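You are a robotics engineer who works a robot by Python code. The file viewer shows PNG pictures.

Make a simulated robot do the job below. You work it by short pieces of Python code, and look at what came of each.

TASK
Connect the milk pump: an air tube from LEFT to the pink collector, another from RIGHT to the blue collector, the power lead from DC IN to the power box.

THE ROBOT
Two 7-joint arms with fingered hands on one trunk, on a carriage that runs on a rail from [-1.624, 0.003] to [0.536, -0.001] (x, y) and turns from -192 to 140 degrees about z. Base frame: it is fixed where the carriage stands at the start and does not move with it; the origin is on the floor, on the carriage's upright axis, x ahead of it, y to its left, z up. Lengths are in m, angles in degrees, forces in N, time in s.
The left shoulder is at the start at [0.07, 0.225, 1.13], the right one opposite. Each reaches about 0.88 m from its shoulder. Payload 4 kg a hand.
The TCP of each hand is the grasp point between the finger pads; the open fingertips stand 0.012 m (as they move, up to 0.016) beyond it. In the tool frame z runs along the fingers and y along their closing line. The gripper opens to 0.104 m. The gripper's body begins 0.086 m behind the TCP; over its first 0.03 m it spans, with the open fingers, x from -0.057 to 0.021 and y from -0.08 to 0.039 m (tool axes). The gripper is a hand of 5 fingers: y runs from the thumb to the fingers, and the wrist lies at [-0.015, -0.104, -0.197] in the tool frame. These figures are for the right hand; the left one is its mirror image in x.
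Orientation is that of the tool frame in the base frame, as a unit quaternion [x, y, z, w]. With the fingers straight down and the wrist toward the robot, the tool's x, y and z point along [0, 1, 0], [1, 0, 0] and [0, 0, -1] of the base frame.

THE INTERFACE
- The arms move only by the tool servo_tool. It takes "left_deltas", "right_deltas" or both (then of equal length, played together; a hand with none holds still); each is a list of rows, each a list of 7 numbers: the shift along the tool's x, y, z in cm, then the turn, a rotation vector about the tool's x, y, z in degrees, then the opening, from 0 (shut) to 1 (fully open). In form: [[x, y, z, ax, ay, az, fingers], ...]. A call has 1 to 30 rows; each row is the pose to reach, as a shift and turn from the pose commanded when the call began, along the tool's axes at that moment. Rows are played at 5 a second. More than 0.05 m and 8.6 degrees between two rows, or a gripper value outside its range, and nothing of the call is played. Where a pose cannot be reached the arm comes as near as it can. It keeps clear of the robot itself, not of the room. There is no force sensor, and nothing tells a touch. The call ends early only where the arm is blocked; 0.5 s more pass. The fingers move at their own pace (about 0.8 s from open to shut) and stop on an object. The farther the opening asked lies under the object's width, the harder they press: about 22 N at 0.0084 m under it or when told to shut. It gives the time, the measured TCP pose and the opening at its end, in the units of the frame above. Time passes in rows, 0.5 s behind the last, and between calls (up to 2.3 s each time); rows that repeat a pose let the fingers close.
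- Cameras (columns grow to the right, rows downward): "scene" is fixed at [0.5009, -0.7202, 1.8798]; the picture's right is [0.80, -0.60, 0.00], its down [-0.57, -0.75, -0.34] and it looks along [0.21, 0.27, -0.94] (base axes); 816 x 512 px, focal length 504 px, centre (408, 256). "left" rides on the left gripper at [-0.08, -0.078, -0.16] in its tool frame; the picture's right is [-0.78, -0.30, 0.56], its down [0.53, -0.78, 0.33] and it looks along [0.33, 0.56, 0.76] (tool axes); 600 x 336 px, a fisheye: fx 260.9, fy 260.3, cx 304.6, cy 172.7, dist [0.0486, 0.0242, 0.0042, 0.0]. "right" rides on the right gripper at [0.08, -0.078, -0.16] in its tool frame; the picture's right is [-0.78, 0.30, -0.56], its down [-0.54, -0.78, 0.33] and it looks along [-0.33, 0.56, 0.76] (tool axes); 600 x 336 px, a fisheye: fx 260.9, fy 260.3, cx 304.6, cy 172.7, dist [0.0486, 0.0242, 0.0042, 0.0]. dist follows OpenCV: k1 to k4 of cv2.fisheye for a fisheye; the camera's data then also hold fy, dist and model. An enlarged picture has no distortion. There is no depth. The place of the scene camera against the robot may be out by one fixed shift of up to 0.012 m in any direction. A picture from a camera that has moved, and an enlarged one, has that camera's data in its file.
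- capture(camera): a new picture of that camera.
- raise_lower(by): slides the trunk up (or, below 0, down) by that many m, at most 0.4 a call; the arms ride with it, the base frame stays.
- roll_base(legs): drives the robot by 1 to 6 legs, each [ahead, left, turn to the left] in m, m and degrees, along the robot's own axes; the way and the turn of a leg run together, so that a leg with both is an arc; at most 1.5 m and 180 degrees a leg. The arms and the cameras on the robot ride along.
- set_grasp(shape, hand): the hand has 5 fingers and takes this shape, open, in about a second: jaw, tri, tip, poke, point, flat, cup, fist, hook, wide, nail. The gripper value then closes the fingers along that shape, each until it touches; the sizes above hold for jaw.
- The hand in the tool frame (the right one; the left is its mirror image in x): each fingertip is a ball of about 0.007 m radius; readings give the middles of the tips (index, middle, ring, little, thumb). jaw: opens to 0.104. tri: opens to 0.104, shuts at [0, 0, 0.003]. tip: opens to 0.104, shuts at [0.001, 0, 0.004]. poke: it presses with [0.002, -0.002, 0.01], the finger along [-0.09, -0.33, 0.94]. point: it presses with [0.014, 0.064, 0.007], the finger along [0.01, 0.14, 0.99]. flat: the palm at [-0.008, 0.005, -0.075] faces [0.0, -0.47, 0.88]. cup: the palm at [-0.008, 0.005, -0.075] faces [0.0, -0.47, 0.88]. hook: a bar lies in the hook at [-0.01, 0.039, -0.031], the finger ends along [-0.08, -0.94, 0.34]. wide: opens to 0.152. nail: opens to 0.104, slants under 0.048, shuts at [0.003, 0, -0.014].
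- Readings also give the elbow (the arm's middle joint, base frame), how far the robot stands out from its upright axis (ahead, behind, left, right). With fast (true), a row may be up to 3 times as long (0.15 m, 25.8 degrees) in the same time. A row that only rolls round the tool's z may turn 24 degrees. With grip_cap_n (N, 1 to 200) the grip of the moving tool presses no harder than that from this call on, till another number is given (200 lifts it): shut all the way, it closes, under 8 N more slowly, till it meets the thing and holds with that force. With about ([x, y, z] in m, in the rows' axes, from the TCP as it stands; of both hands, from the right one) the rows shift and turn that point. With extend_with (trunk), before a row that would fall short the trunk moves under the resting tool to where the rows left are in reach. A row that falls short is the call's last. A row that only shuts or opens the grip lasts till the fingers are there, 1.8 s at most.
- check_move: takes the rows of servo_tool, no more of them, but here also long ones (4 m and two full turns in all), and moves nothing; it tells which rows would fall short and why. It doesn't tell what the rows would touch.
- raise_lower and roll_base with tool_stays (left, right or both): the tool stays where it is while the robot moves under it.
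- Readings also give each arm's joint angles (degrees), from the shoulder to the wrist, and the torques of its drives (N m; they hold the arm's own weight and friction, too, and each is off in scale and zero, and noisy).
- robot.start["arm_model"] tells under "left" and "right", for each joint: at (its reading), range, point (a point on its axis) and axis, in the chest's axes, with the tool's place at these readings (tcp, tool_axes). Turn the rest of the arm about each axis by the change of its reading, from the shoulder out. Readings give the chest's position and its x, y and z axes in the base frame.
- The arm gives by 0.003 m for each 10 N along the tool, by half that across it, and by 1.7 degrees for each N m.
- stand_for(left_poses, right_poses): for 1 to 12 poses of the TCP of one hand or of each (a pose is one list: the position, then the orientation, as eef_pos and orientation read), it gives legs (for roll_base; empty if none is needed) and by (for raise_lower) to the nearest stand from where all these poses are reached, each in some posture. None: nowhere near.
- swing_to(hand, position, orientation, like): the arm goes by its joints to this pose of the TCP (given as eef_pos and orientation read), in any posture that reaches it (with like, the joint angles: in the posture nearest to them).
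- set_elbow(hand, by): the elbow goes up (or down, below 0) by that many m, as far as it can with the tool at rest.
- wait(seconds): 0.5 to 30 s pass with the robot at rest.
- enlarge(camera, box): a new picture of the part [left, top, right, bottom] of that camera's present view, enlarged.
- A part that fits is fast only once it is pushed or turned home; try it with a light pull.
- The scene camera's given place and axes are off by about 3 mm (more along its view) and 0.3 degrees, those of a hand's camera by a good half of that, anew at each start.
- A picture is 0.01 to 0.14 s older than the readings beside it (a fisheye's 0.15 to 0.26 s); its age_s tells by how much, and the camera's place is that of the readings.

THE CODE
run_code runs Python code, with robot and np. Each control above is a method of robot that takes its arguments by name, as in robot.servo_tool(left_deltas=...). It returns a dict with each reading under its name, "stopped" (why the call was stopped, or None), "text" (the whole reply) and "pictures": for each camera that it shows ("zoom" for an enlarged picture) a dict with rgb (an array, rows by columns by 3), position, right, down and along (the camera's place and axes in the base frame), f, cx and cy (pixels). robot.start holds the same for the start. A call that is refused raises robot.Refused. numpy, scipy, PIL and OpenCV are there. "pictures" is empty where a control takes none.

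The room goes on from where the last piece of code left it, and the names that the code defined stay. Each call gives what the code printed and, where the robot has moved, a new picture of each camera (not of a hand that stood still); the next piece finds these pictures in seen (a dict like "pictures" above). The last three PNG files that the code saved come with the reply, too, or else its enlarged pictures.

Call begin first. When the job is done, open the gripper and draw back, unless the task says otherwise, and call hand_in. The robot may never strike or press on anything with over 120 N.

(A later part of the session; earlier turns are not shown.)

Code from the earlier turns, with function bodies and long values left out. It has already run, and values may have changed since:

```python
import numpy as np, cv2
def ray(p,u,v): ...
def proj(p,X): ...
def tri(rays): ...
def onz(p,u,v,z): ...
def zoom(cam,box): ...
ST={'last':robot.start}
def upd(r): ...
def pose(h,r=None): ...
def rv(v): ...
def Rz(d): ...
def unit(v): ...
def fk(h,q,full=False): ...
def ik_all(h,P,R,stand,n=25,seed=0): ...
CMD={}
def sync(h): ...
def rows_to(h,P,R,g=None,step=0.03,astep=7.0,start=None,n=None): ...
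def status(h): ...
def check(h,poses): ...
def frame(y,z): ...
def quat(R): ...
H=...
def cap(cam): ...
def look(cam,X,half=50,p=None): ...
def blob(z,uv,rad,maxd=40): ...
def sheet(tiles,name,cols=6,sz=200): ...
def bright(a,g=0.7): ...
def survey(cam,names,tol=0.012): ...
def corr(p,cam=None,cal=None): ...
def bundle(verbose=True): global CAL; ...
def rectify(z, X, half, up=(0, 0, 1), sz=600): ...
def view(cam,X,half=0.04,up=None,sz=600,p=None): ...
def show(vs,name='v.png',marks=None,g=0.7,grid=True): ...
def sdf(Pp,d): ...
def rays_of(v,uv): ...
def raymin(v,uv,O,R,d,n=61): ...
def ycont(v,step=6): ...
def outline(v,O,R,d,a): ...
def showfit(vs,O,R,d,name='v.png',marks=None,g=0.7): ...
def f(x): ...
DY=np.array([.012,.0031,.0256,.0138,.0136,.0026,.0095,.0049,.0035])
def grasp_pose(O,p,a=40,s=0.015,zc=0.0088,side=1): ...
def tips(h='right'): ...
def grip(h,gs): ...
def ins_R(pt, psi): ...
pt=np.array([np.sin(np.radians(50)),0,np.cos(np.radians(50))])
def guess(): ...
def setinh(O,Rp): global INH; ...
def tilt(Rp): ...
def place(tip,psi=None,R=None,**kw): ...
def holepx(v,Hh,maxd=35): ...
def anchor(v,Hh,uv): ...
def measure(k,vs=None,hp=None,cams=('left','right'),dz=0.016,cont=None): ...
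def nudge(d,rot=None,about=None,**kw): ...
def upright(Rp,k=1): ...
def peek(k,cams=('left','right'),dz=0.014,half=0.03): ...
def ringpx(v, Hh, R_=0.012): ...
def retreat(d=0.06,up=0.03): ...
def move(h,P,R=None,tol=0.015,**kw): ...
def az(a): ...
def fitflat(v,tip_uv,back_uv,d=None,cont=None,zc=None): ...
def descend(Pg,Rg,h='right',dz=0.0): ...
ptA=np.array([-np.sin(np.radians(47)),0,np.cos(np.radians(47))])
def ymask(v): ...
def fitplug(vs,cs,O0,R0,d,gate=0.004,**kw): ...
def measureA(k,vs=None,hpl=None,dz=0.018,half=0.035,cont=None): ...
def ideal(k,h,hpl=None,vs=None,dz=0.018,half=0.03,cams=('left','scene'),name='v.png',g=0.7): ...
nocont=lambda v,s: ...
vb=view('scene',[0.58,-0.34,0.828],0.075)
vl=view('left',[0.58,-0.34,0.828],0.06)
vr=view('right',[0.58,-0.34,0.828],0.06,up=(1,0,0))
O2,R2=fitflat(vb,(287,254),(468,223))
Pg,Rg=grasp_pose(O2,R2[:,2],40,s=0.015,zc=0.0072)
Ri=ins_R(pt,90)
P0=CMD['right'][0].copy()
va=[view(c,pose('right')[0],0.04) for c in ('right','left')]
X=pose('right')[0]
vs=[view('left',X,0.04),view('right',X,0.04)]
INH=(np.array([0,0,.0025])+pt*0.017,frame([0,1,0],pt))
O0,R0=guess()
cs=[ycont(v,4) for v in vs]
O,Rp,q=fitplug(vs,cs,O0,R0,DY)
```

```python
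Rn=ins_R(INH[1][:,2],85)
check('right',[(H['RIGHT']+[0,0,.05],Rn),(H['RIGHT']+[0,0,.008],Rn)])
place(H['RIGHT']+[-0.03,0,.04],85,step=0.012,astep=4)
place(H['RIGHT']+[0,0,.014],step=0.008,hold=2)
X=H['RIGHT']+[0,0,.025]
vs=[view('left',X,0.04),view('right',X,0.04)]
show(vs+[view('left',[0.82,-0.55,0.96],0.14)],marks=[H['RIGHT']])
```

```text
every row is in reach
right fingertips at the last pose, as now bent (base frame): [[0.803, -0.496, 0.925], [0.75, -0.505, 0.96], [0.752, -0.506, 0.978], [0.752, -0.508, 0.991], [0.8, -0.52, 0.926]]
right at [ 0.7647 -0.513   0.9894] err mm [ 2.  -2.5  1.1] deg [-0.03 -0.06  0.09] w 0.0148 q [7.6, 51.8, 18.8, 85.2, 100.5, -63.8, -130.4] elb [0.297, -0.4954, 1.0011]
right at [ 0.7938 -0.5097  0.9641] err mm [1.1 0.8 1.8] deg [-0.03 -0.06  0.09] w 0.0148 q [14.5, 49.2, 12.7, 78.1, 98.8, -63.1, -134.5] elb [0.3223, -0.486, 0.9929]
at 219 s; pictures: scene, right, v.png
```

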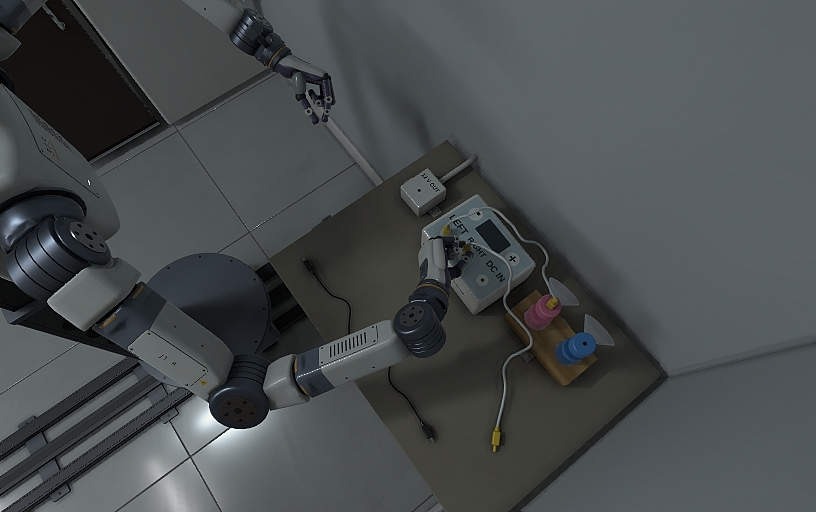

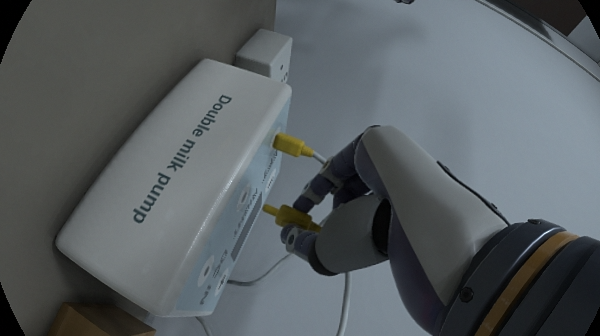

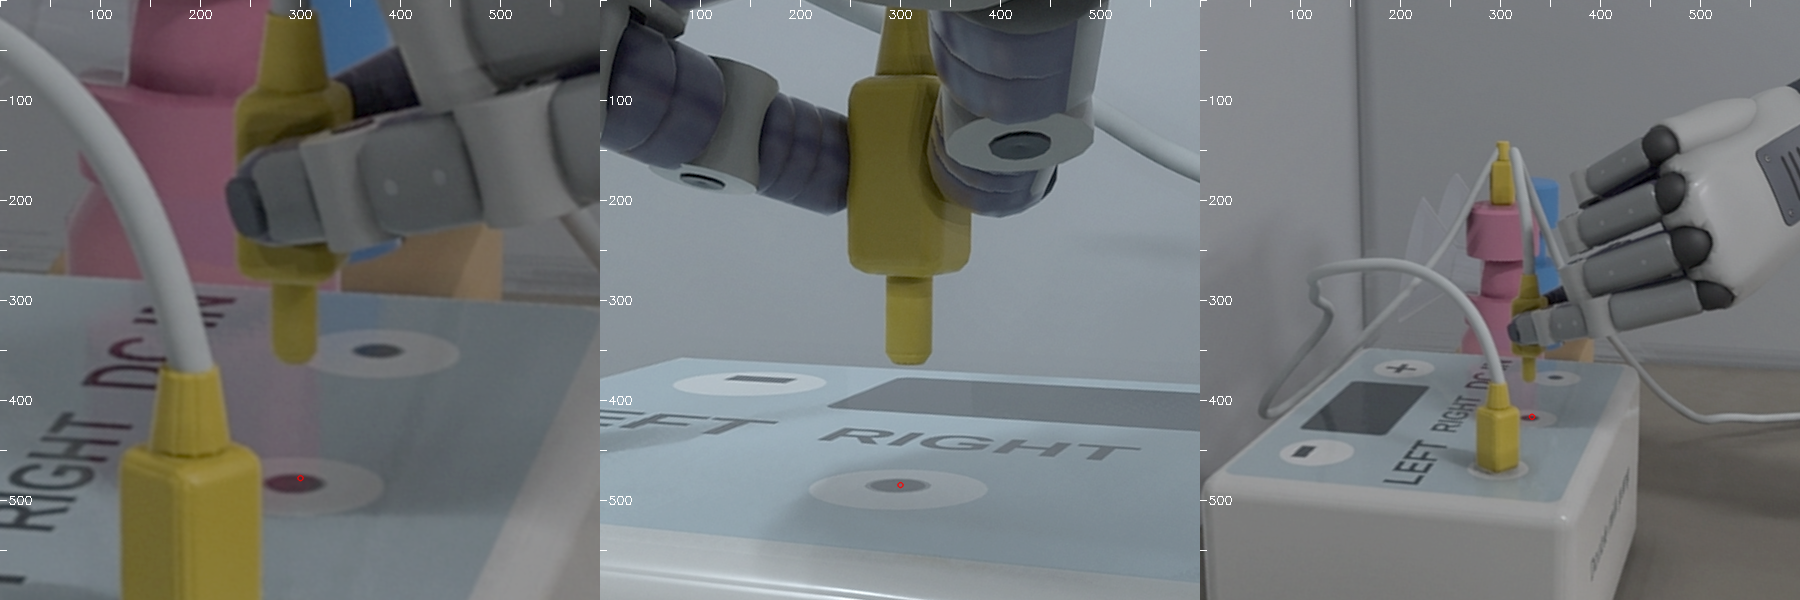

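```python
def solve(vs,dus,k):
    A=np.array([v['right'][:2] for v in vs]);b=np.array([du*((H[k]-v['position'])@v['along'])/v['f'] for v,du in zip(vs,dus)])
    e=np.r_[np.linalg.lstsq(A,b,rcond=None)[0],0];print('e mm',(e*1000).round(2));return e
e=solve(vs,[0,12],'RIGHT')
nudge(-e+[0,0,-0.0128],step=0.004)
ideal('RIGHT',0.0035,cams=('left','right'))
```

```text
e mm [ 0.26 -1.62  0.  ]
right at [ 0.7947 -0.5081  0.9506] err mm [2.2 0.8 1.1] deg [-0.02  0.03  0.09] w 0.0136 q [13.6, 48.8, 12.0, 77.4, 99.6, -62.0, -136.3] elb [0.3182, -0.4847, 0.9925]
left hole px [291.7 477.4] right [-0.99 -0.16  0.  ]
right hole px [277.5 450.1] right [ 0.3  -0.96  0.  ]
at 220 s; pictures: scene, right, v.png
```

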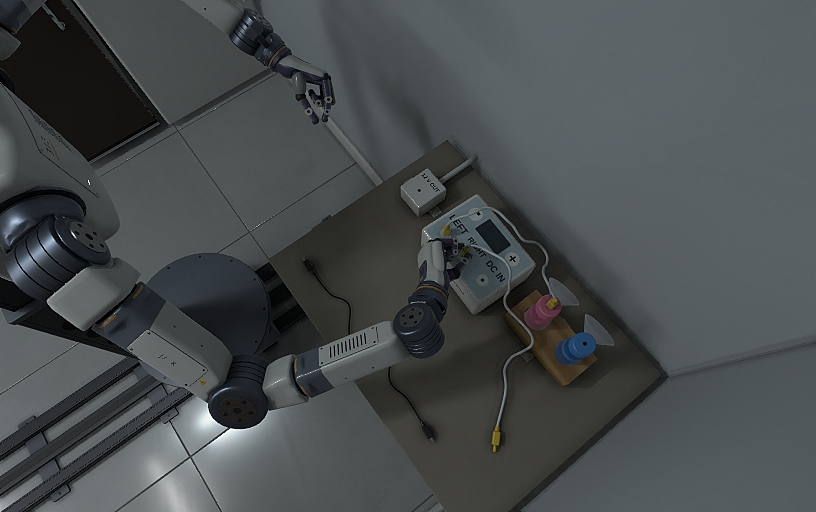

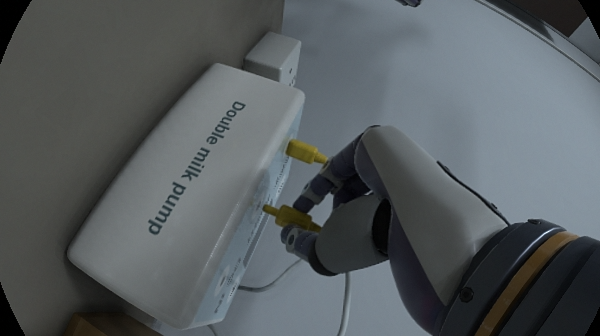

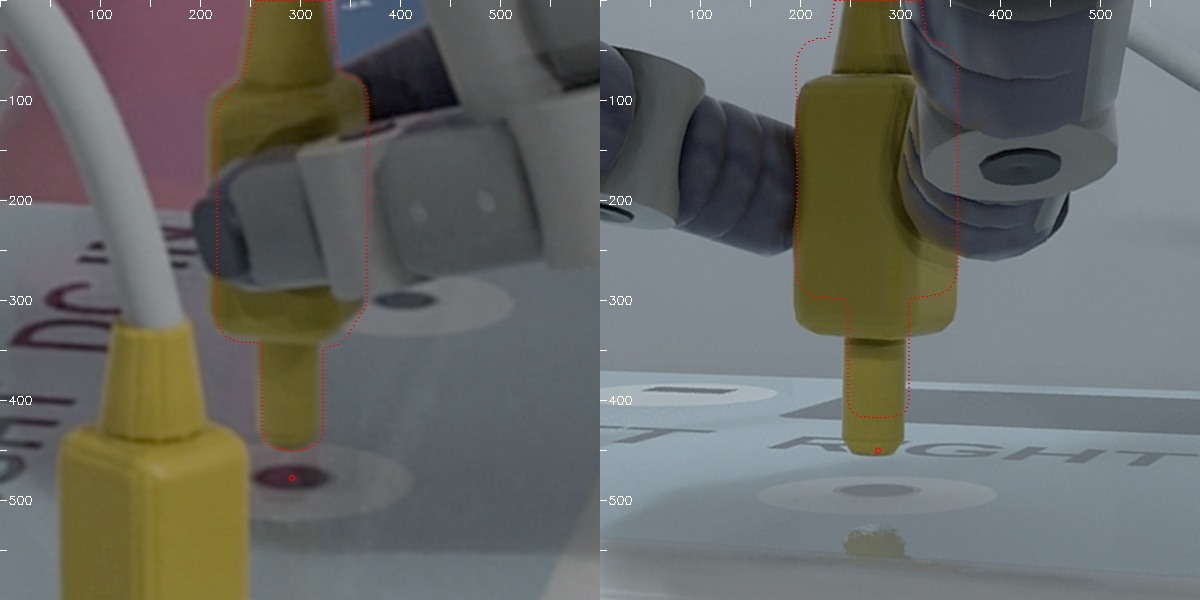

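```python
e=solve(ST['vs'],[-4,-4],'RIGHT')
print(ST['last']['right_joint torques'])
nudge(-e+[0,0,-0.0015],step=0.002,hold=1)
nudge([0,0,-0.004],step=0.0015,hold=0)
nudge([-0.0003,-0.0008,-0.005],step=0.0012)
vs=peek('RIGHT',dz=0.018)
```

```text
e mm [0.33 0.52 0.  ]
[10.28, 12.99, 5.33, 5.28, 0.82, 0.57, 0.08]
right at [ 0.7935 -0.5086  0.951 ] err mm [1.4 0.8 3. ] deg [-0.03 -0.06  0.09] w 0.0136 q [13.6, 48.7, 12.0, 77.3, 99.6, -62.0, -136.4] elb [0.3182, -0.4847, 0.9925]
right at [ 0.7944 -0.5097  0.9448] err mm [ 2.3 -0.3  0.8] deg [-0.03 -0.06  0.09] w 0.0136 q [13.4, 48.3, 12.1, 76.9, 99.6, -61.9, -137.1] elb [0.3191, -0.4855, 0.9899]
right at [ 0.7927 -0.5106  0.9398] err mm [ 0.9 -0.4  0.8] deg [ 0.03 -0.07 -0.  ] w 0.013 q [13.4, 48.0, 12.1, 76.2, 99.8, -62.0, -137.9] elb [0.3213, -0.4799, 0.9878]
[9.54, 13.44, 4.57, 3.77, 0.37, 0.4, 0.02] [0.0012, 0.0121, 0.0032] [0.0012, -0.0102, 0.0027]
at 224 s; pictures: scene, right, v.png
```

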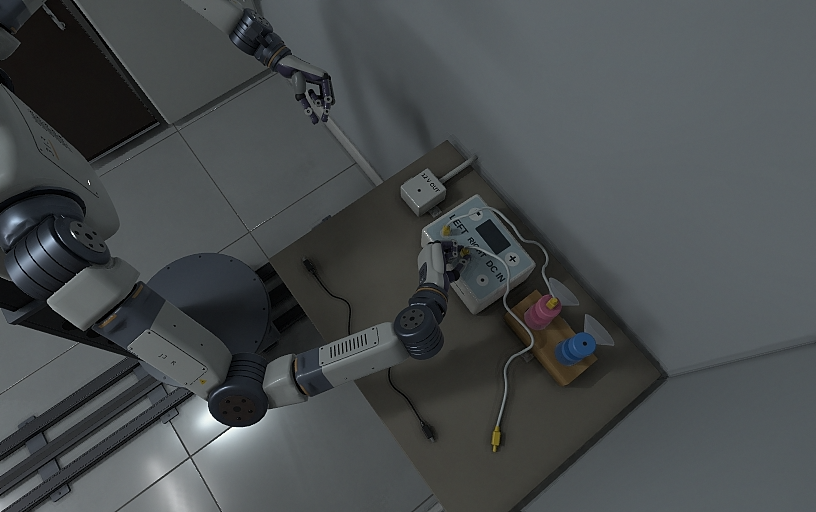

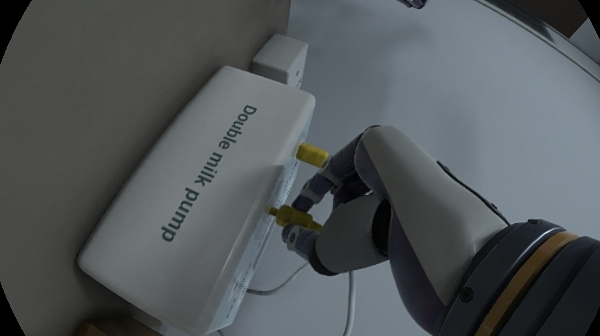

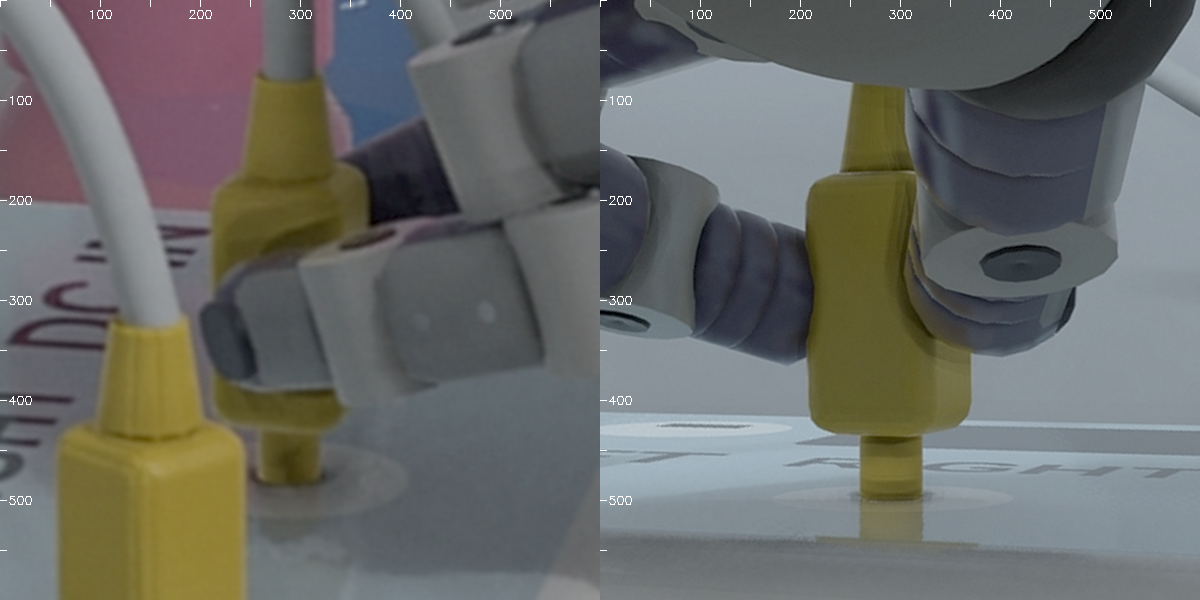

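```python
nudge([-0.0003,-0.0008,-0.007],step=0.0012)
v1=peek('RIGHT',dz=0.018)
nudge([-0.0002,-0.0005,-0.0035],step=0.001)
v2=peek('RIGHT',dz=0.018)
show([v1[1]]+v2)
```

```text
right at [ 0.7914 -0.5095  0.9371] err mm [-0.1  1.5  5.1] deg [ 0.21 -0.49  0.13] w 0.013 q [13.3, 47.6, 12.4, 75.7, 100.1, -62.1, -139.0] elb [0.3209, -0.4788, 0.986]
[5.69, 12.51, 3.68, 1.62, -0.82, 0.24, 0.22] [0.0017, 0.0125, 0.0031] [0.0012, -0.0102, 0.0027]
right at [ 0.7927 -0.5101  0.9368] err mm [1.4 1.4 8.3] deg [ 0.04 -0.73  0.17] w 0.0131 q [13.2, 47.4, 12.5, 75.5, 100.1, -62.0, -139.4] elb [0.317, -0.4761, 0.9861]
[3.54, 11.33, 2.52, 0.68, -1.15, -0.09, 0.33] [0.0017, 0.0125, 0.0031] [0.0012, -0.0102, 0.0027]
at 228 s; pictures: scene, right, v.png
```

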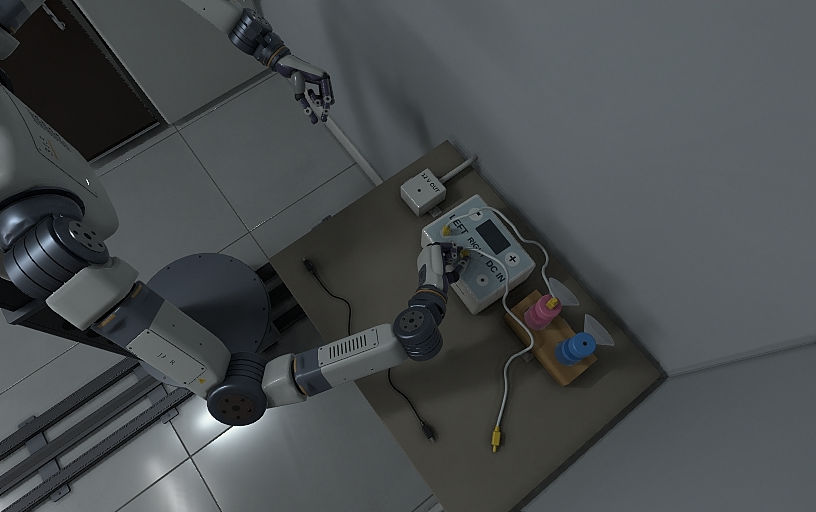

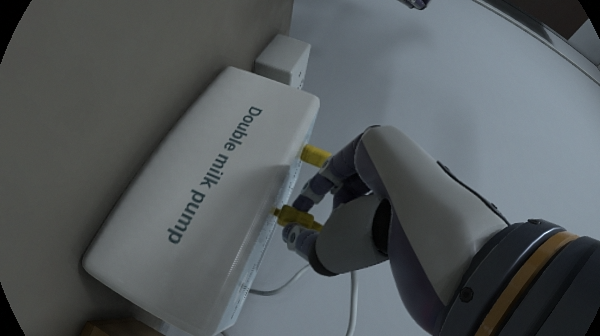

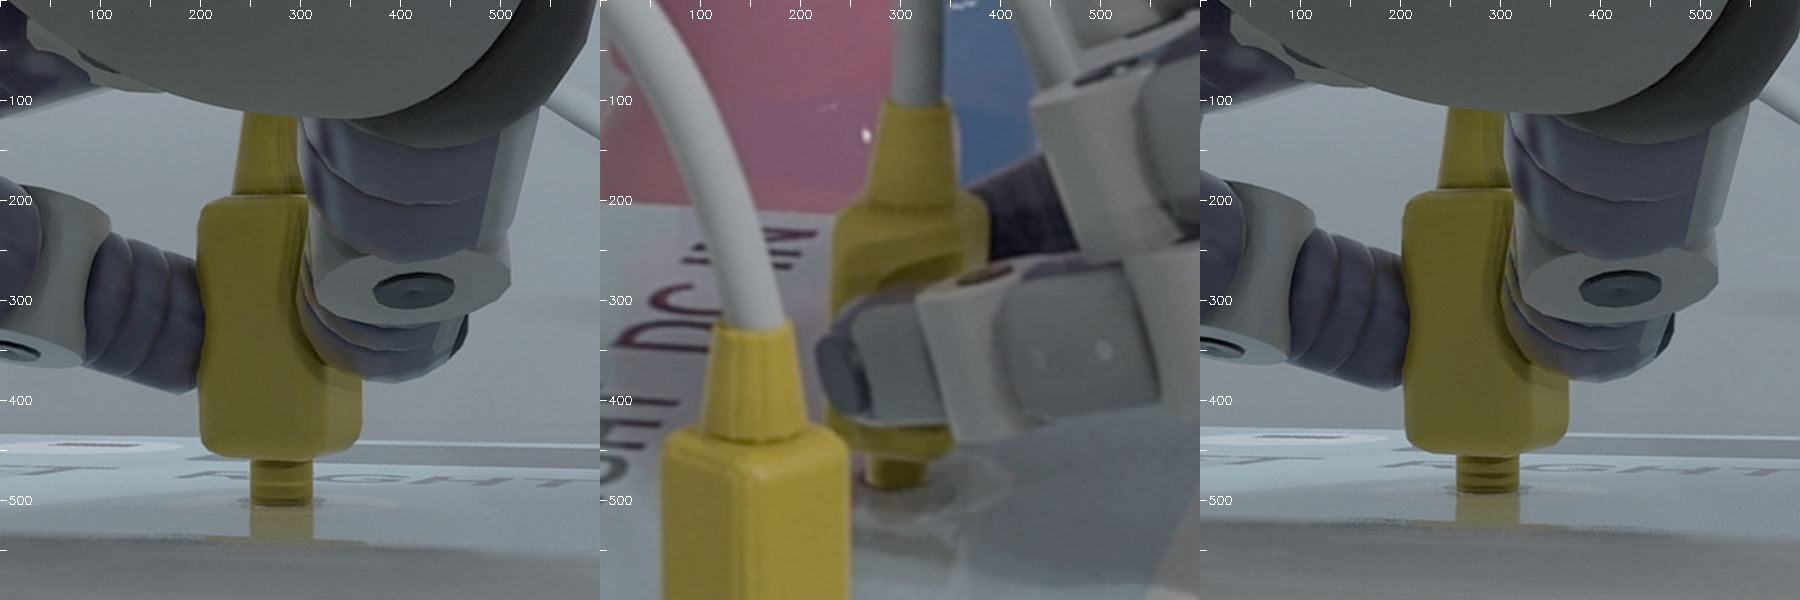

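```python
nudge([0.0016,0.0003,0],step=0.0008)
v1=peek('RIGHT',dz=0.018)
```

```text
right at [ 0.793  -0.5098  0.9355] err mm [0.1 1.4 7. ] deg [ 0.06 -0.38  0.16] w 0.0129 q [13.7, 47.3, 12.1, 75.1, 99.9, -62.1, -139.5] elb [0.3215, -0.4766, 0.9859]
[6.25, 12.08, 3.38, 2.0, -0.66, 0.36, 0.18] [0.0017, 0.0125, 0.0031] [0.0012, -0.0102, 0.0027]
at 229 s; pictures: scene, v.png
```

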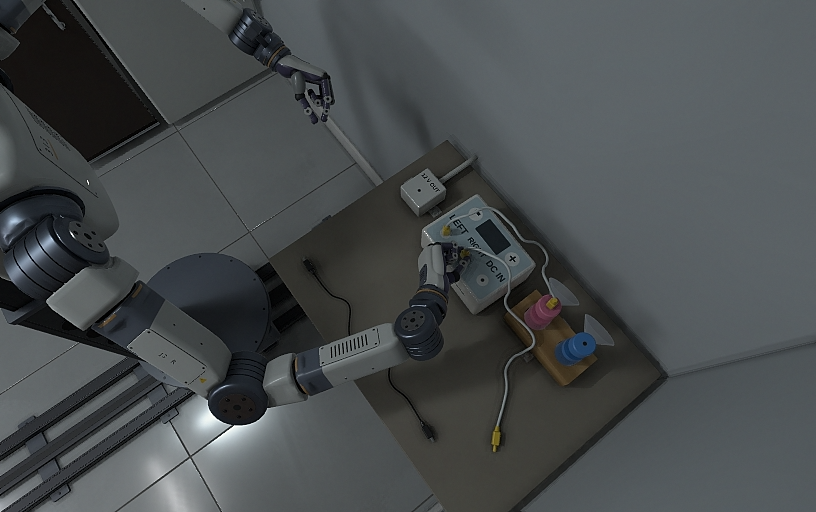

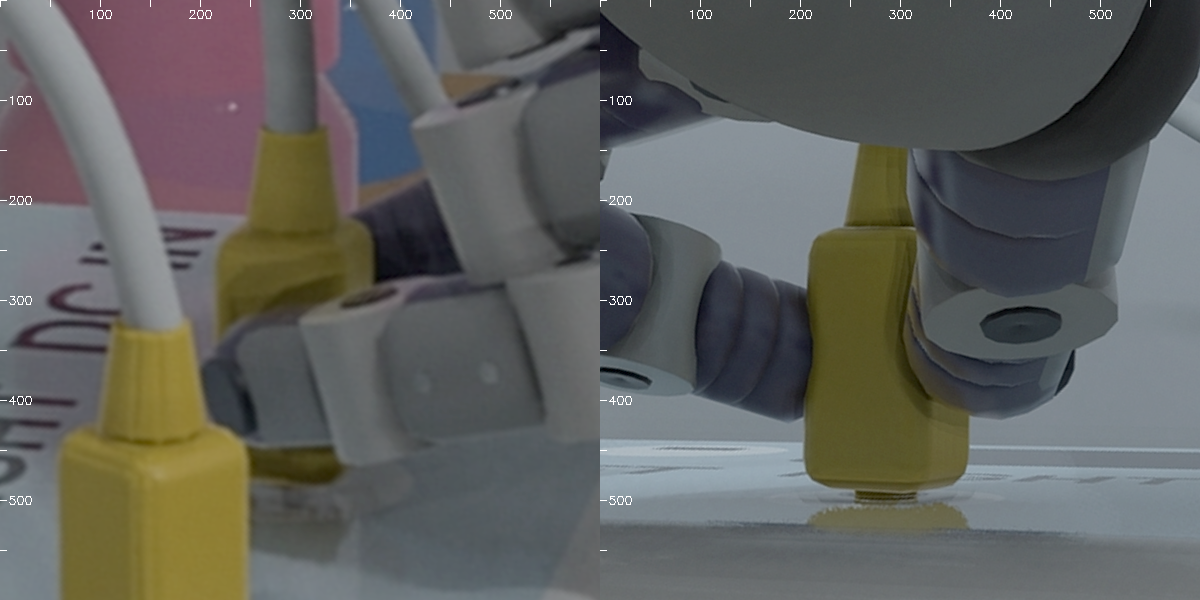

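```python
nudge([0.0004,0.0,-0.003],step=0.001)
v1=peek('RIGHT',dz=0.018)
nudge([0.0002,-0.0002,-0.0015],step=0.001)
v2=peek('RIGHT',dz=0.018)
show([v1[1]]+v2)
```

```text
right at [ 0.7934 -0.5098  0.9333] err mm [0.1 1.4 7.8] deg [ 0.05 -0.48  0.16] w 0.0129 q [13.7, 47.1, 12.1, 74.9, 99.9, -62.0, -139.8] elb [0.3208, -0.4779, 0.9862]
[4.83, 11.68, 2.9, 1.13, -0.89, 0.24, 0.18] [0.0017, 0.0125, 0.0031] [0.0012, -0.0102, 0.0027]
right at [ 0.7931 -0.5097  0.9332] err mm [-0.4  1.7  9.2] deg [ 0.04 -0.64  0.16] w 0.0128 q [13.6, 47.1, 12.2, 74.8, 100.0, -62.0, -140.0] elb [0.3208, -0.4779, 0.9862]
[3.43, 11.07, 2.24, 0.46, -1.27, 0.1, 0.28] [0.0017, 0.0125, 0.0031] [0.0012, -0.0102, 0.0027]
at 231 s; pictures: scene, v.png
```

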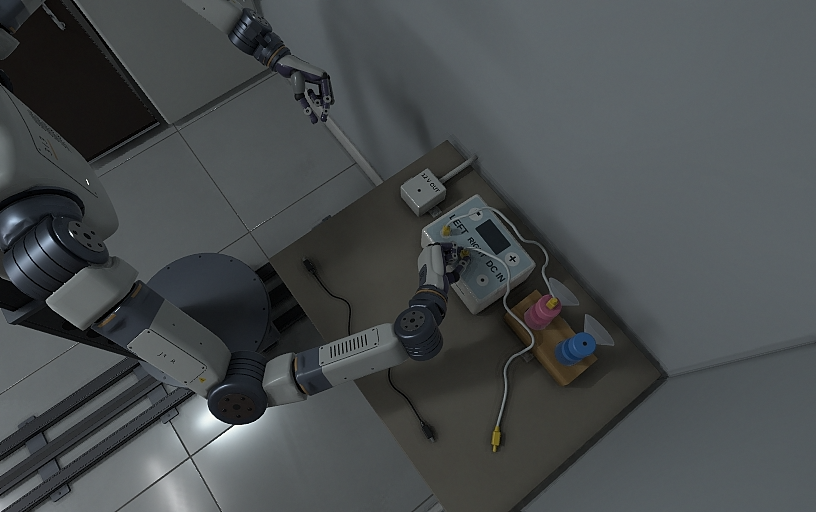

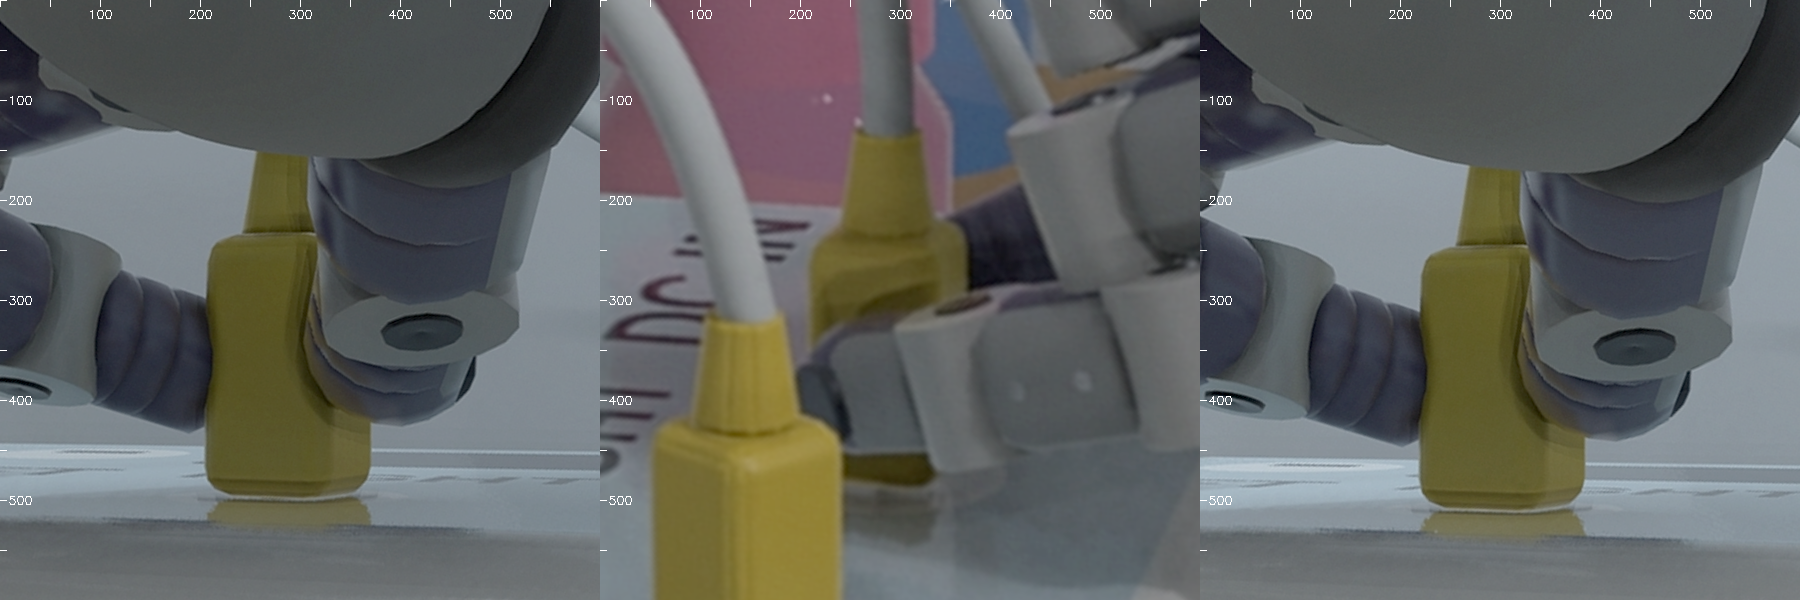

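```python
nudge([-0.0018,0.0012,0.0082],step=0.002,quiet=True)
nudge([0,0,0.0025],step=0.001)
v1=peek('RIGHT',dz=0.018)
nudge([0.0003,-0.0003,-0.0035],step=0.002,hold=1,quiet=True)
grip('right',[.08,.14,.2,.28,.3])
v2=peek('RIGHT',dz=0.018)
retreat(0.08,0.04)
show([v1[1],v2[1],view('left',[0.82,-0.55,0.96],0.14)])
vb=view('scene',[0.64,-0.80,0.828],0.075);show([vb],'a.png')
```

```text
right at [ 0.7946 -0.5095  0.9348] err mm [2.9 0.7 0.1] deg [0.13 0.03 0.05] w 0.0127 q [13.4, 47.5, 12.2, 75.9, 99.5, -62.1, -138.5] elb [0.3196, -0.4803, 0.9858]
[9.67, 13.77, 5.22, 4.47, 0.5, 0.57, 0.04] [0.0016, 0.0136, 0.0036] [0.0028, -0.0094, 0.0017]
w 0.0311 [0.0002, 0.0215, 0.0044] [0.0002, -0.0235, 0.0028] [0.7915, -0.5108, 0.9323]
[10.54, 13.29, 5.48, 5.35, 0.85, 0.53, 0.01] [0.0002, 0.0215, 0.0044] [0.0002, -0.0235, 0.0028]
at 239 s; pictures: scene, right, v.png, a.png
```

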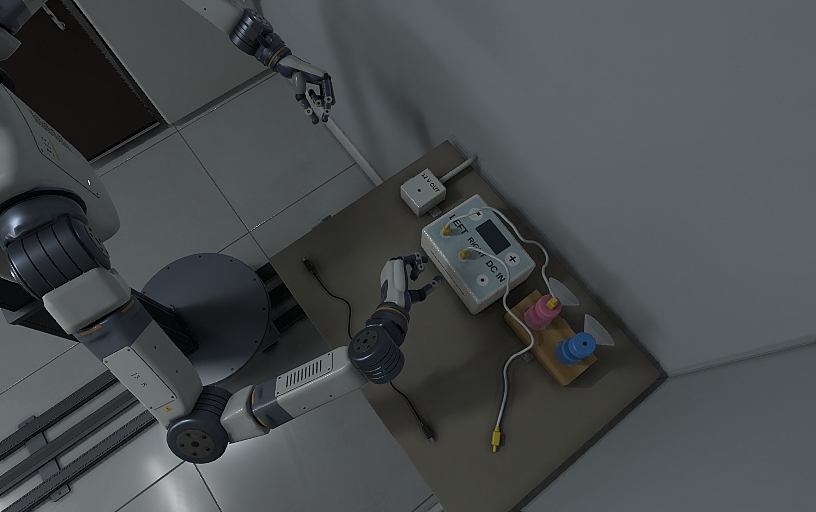

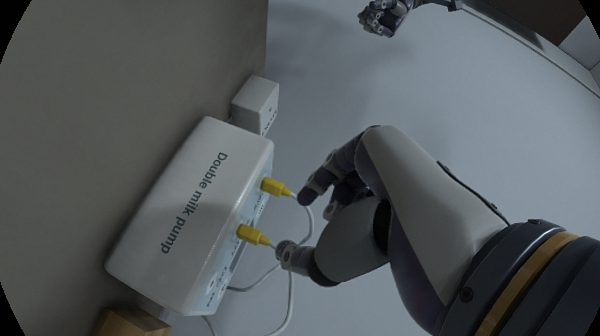

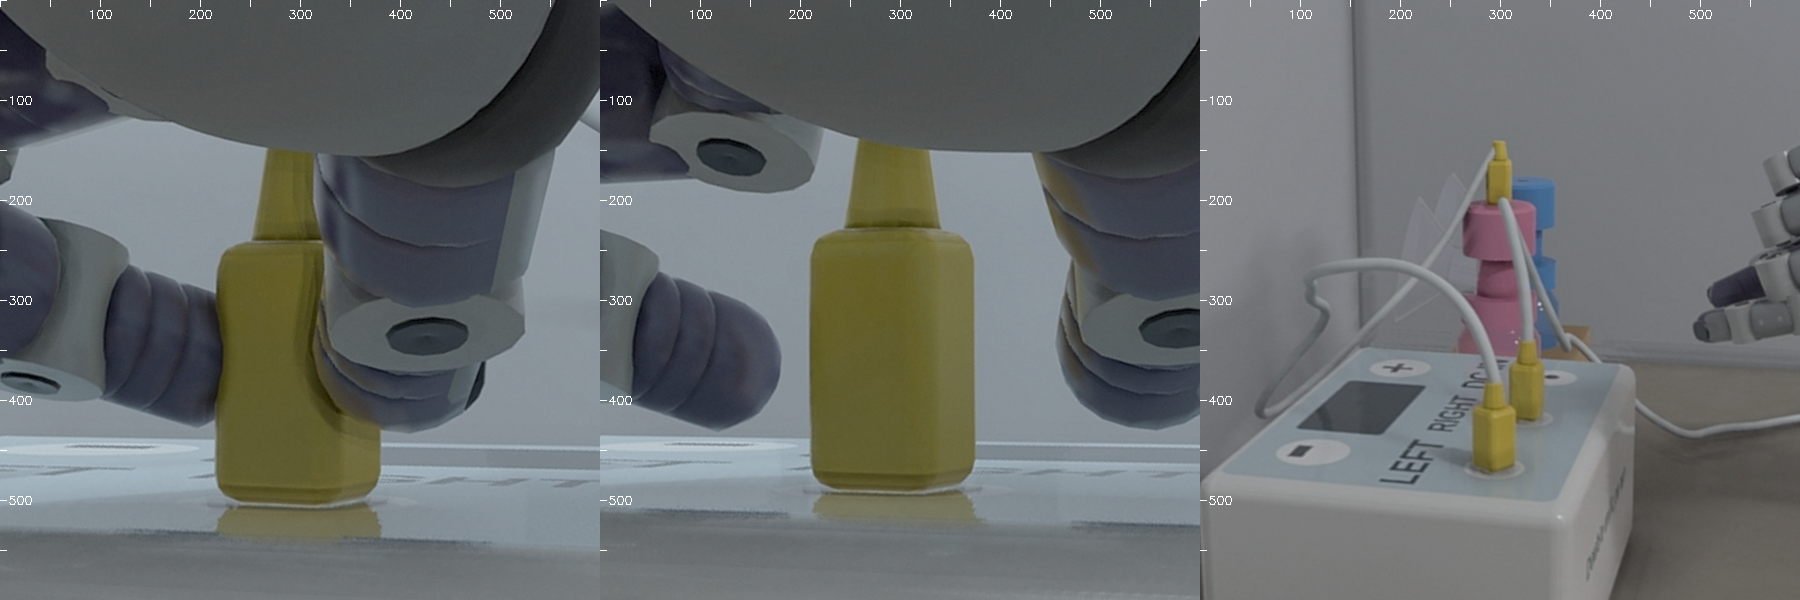

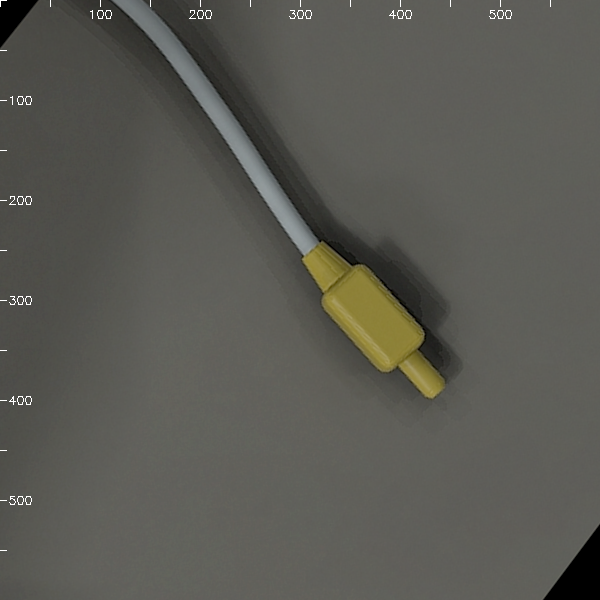

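```python
O1,R1=fitflat(vb,(438,391),(311,248))
move('right',[0.68,-0.56,1.01],ins_R(pt,60),step=0.025)
r=upd(robot.roll_base(legs=[[0.13,0,0]],tool_stays='both'));print(r['robot x, y, heading']);status('right');status('left')
sync('left');sync('right')
Pg,Rg=grasp_pose(O1,R1[:,2],43,s=0.016,zc=0.0075,side=-1)
Rm=frame([1,0,0],[0,-.5,-.8])
check('right',[([0.66,-0.72,1.02],Rm),(Pg+[0,0,.14],Rg),(Pg,Rg),([0.69,-0.79,0.98],Rg),([0.76,-0.76,1.1],ins_R(ptA,-90)),(H['blue']+[0,0,.1],ins_R(ptA,-90)),(H['blue']+[0,0,.01],ins_R(ptA,-90))])
```

```text
O [ 0.6263 -0.8265  0.8278] az -137.7
right at [ 0.6813 -0.5621  1.0101] err mm [ 1.3 -2.1  0.1] deg [0.25 0.09 0.17] w 0.0311 q [-16.5, 57.9, 38.4, 102.9, 85.3, -58.2, -88.1] elb [0.2169, -0.5202, 1.0325]
[0.3081, -0.005, 0.0]
right P [ 0.6768 -0.5616  1.011 ] z [ 0.664  -0.3811 -0.6433] y [ 0.4972  0.8677 -0.0008] w 0.0311 q [-31.8, 40.9, 64.2, 116.5, 90.4, -71.9, -95.4] elbow [0.254, -0.461, 0.9886] chest [0.3047, -0.0014, 1.2011]
left P [ 0.7358 -0.0824  0.9586] z [-0.3682 -0.7847 -0.4987] y [ 0.9047 -0.4261  0.0025] w 0.005 q [74.1, 39.3, -100.3, 114.5, 48.2, -11.4, 93.9] elbow [0.6386, 0.4243, 1.1207] chest [0.3047, -0.0014, 1.2011]
every row is in reach
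right fingertips at the last pose, as now bent (base frame): [[0.847, -0.8, 0.988], [0.803, -0.774, 1.016], [0.786, -0.771, 1.011], [0.773, -0.77, 1.006], [0.846, -0.754, 0.989]]
at 244 s; pictures: scene, right, left
```

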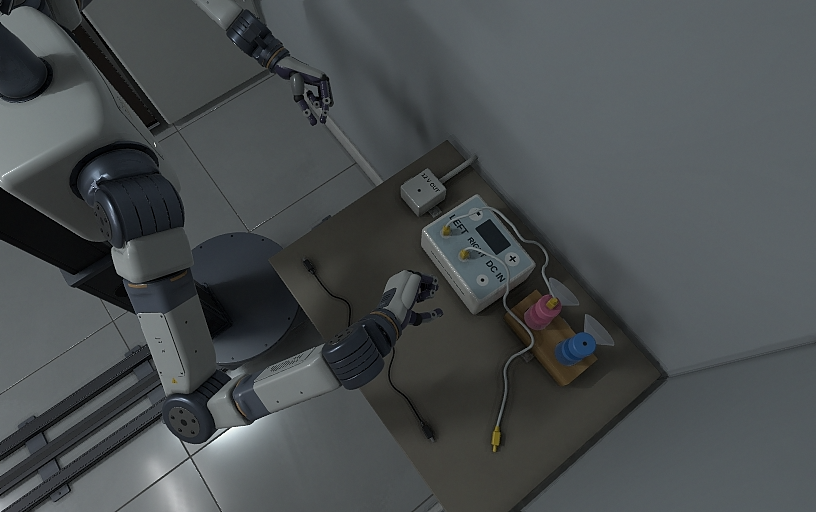

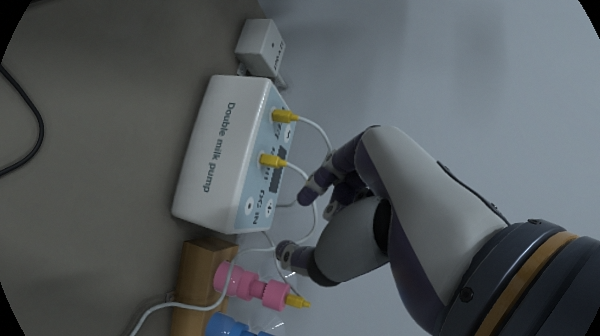

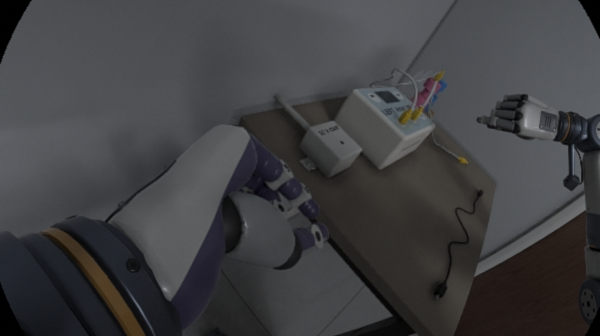

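```python
move('right',[0.66,-0.72,1.02],Rm,g=0.28)
upd(robot.set_elbow(hand='right',by=0.1));sync('right')
move('right',Pg+[0,0,.14],Rg)
move('right',Pg+[0,0,.06],Rg,step=0.02,hold=1)
show([view('left',[0.7,-0.65,0.92],0.17)],'a.png')
```

```text
right at [ 0.6617 -0.7202  1.0195] err mm [ 1.7 -0.2 -0.5] deg [0.34 0.02 0.08] w 0.0303 q [-27.6, 55.6, 60.4, 103.1, 51.2, -74.7, -32.3] elb [0.303, -0.5171, 1.0382]
right at [ 0.6395 -0.8143  0.9714] err mm [-0.1  0.1 -0. ] deg [0.02 0.06 0.07] w 0.0303 q [-43.8, 80.5, 39.3, 83.3, 29.1, -76.3, 29.9] elb [0.3552, -0.5611, 1.1597]
right at [ 0.6372 -0.816   0.8897] err mm [-2.4 -1.6 -1.7] deg [-0.16  0.11 -0.  ] w 0.0303 q [-47.3, 88.8, 20.0, 78.0, 33.9, -63.9, 48.1] elb [0.3859, -0.5691, 1.1871]
at 251 s; pictures: scene, right, a.png
```

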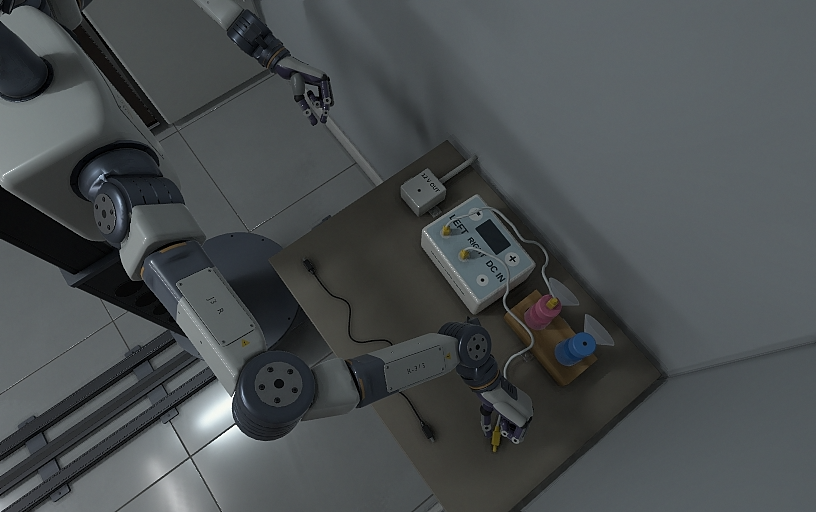

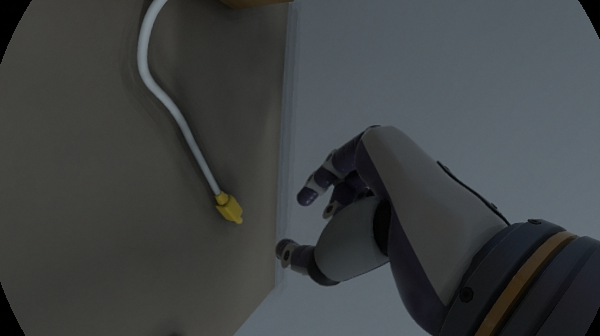

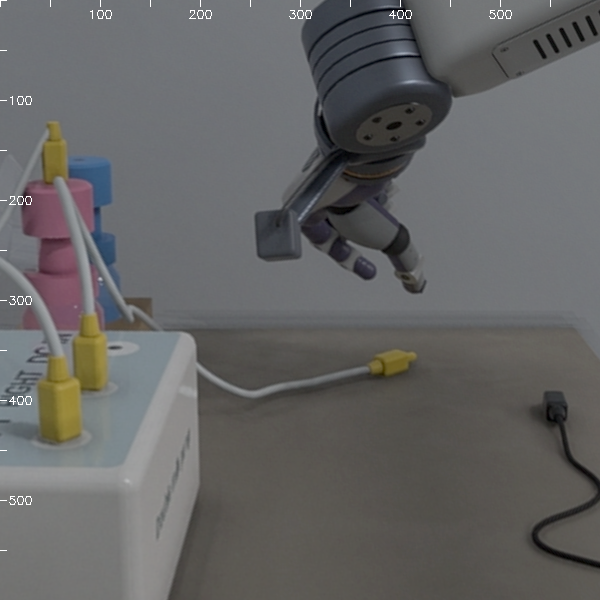

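```python
descend(Pg,Rg,dz=0.0005)
X=Pg
show([view('right',X,0.04),view('scene',X,0.04),view('left',X,0.06)],marks=tips())
```

```text
right at [ 0.6371 -0.8147  0.8314] err mm [-2.1  0.6 -0.5] deg [0.03 0.02 0.03] w 0.0303 q [-67.6, 111.2, 2.1, 70.8, 47.9, -44.2, 77.3] elb [0.4961, -0.5417, 1.2416]
off [-2.5 -0.3 -0. ]
at 254 s; pictures: scene, right, v.png
```

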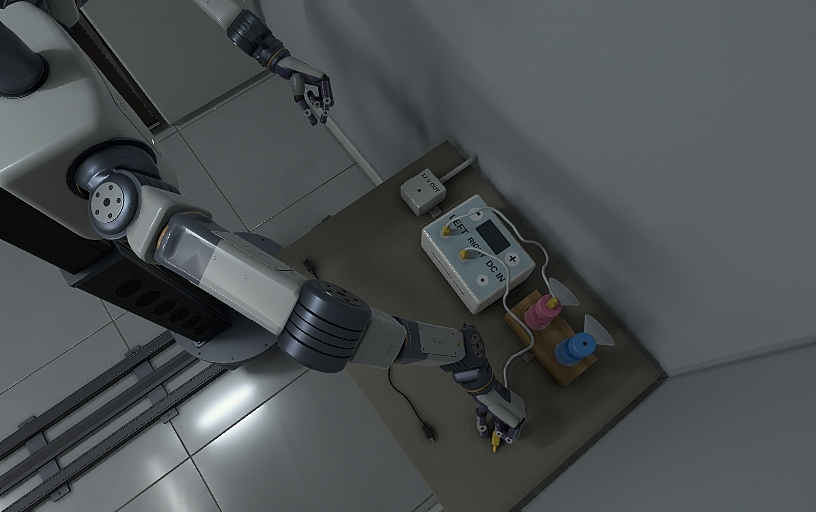

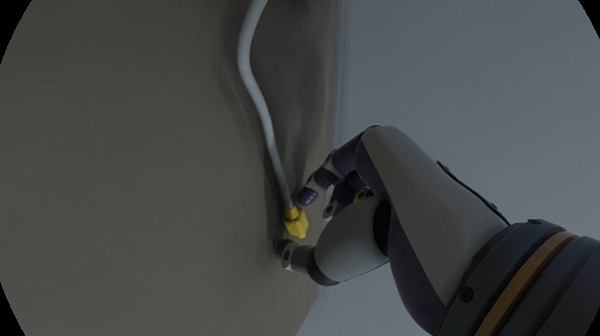

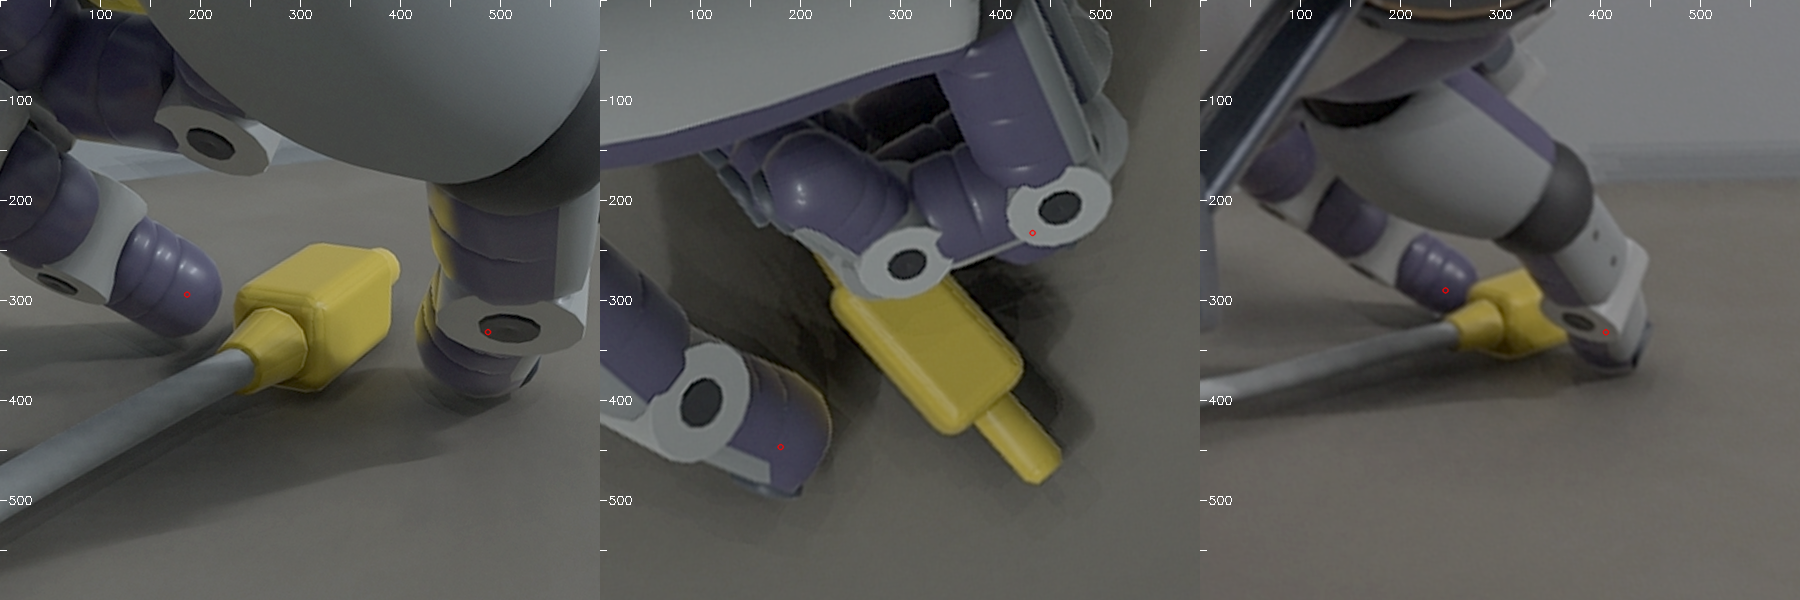

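```python
move('right',CMD['right'][0]+[0.0012,-0.0012,-0.0012],step=0.002,quiet=True)
grip('right',[.2,.15,.11,.06,0,0])
P0=CMD['right'][0].copy()
move('right',P0+[0,0,0.03],step=0.006,hold=1)
va=[view(c,pose('right')[0],0.04) for c in ('right','scene')];show(va,'a.png')
move('right',[0.67,-0.80,0.97],step=0.02)
upd(robot.set_elbow(hand='right',by=-0.08));sync('right');status('right')
Ri=ins_R(ptA,-90)
check('right',[([0.75,-0.76,1.12],Ri),([0.85,-0.74,1.16],Ri),(H['blue']+[0,0,.01],Ri)])
```

```text
w 0.0135 [0.0008, 0.0105, 0.002] [-0.0003, -0.0104, 0.0025] [0.6382, -0.8159, 0.8333]
right at [ 0.6379 -0.817   0.8594] err mm [-2.5 -0.5 -1.3] deg [0.03 0.02 0.03] w 0.0134 q [-54.6, 108.9, -3.9, 74.2, 47.9, -47.5, 71.2] elb [0.4716, -0.5497, 1.2523]
right at [ 0.6685 -0.7998  0.9704] err mm [-1.5  0.2  0.4] deg [0.03 0.02 0.03] w 0.0134 q [-28.8, 115.5, -18.3, 81.6, 57.6, -53.5, 59.8] elb [0.458, -0.5382, 1.3216]
right P [ 0.6686 -0.8002  0.9701] z [-0.5055 -0.457  -0.7319] y [ 0.6726 -0.74   -0.0024] w 0.0133 q [-12.4, 98.8, -12.6, 81.7, 44.0, -67.9, 46.2] elbow [0.4034, -0.5639, 1.2457] chest [0.3045, -0.0011, 1.2042]
every row is in reach
right fingertips at the last pose, as now bent (base frame): [[0.847, -0.789, 0.99], [0.795, -0.776, 1.026], [0.778, -0.774, 1.018], [0.767, -0.772, 1.013], [0.845, -0.767, 0.99]]
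at 262 s; pictures: scene, right, a.png
```

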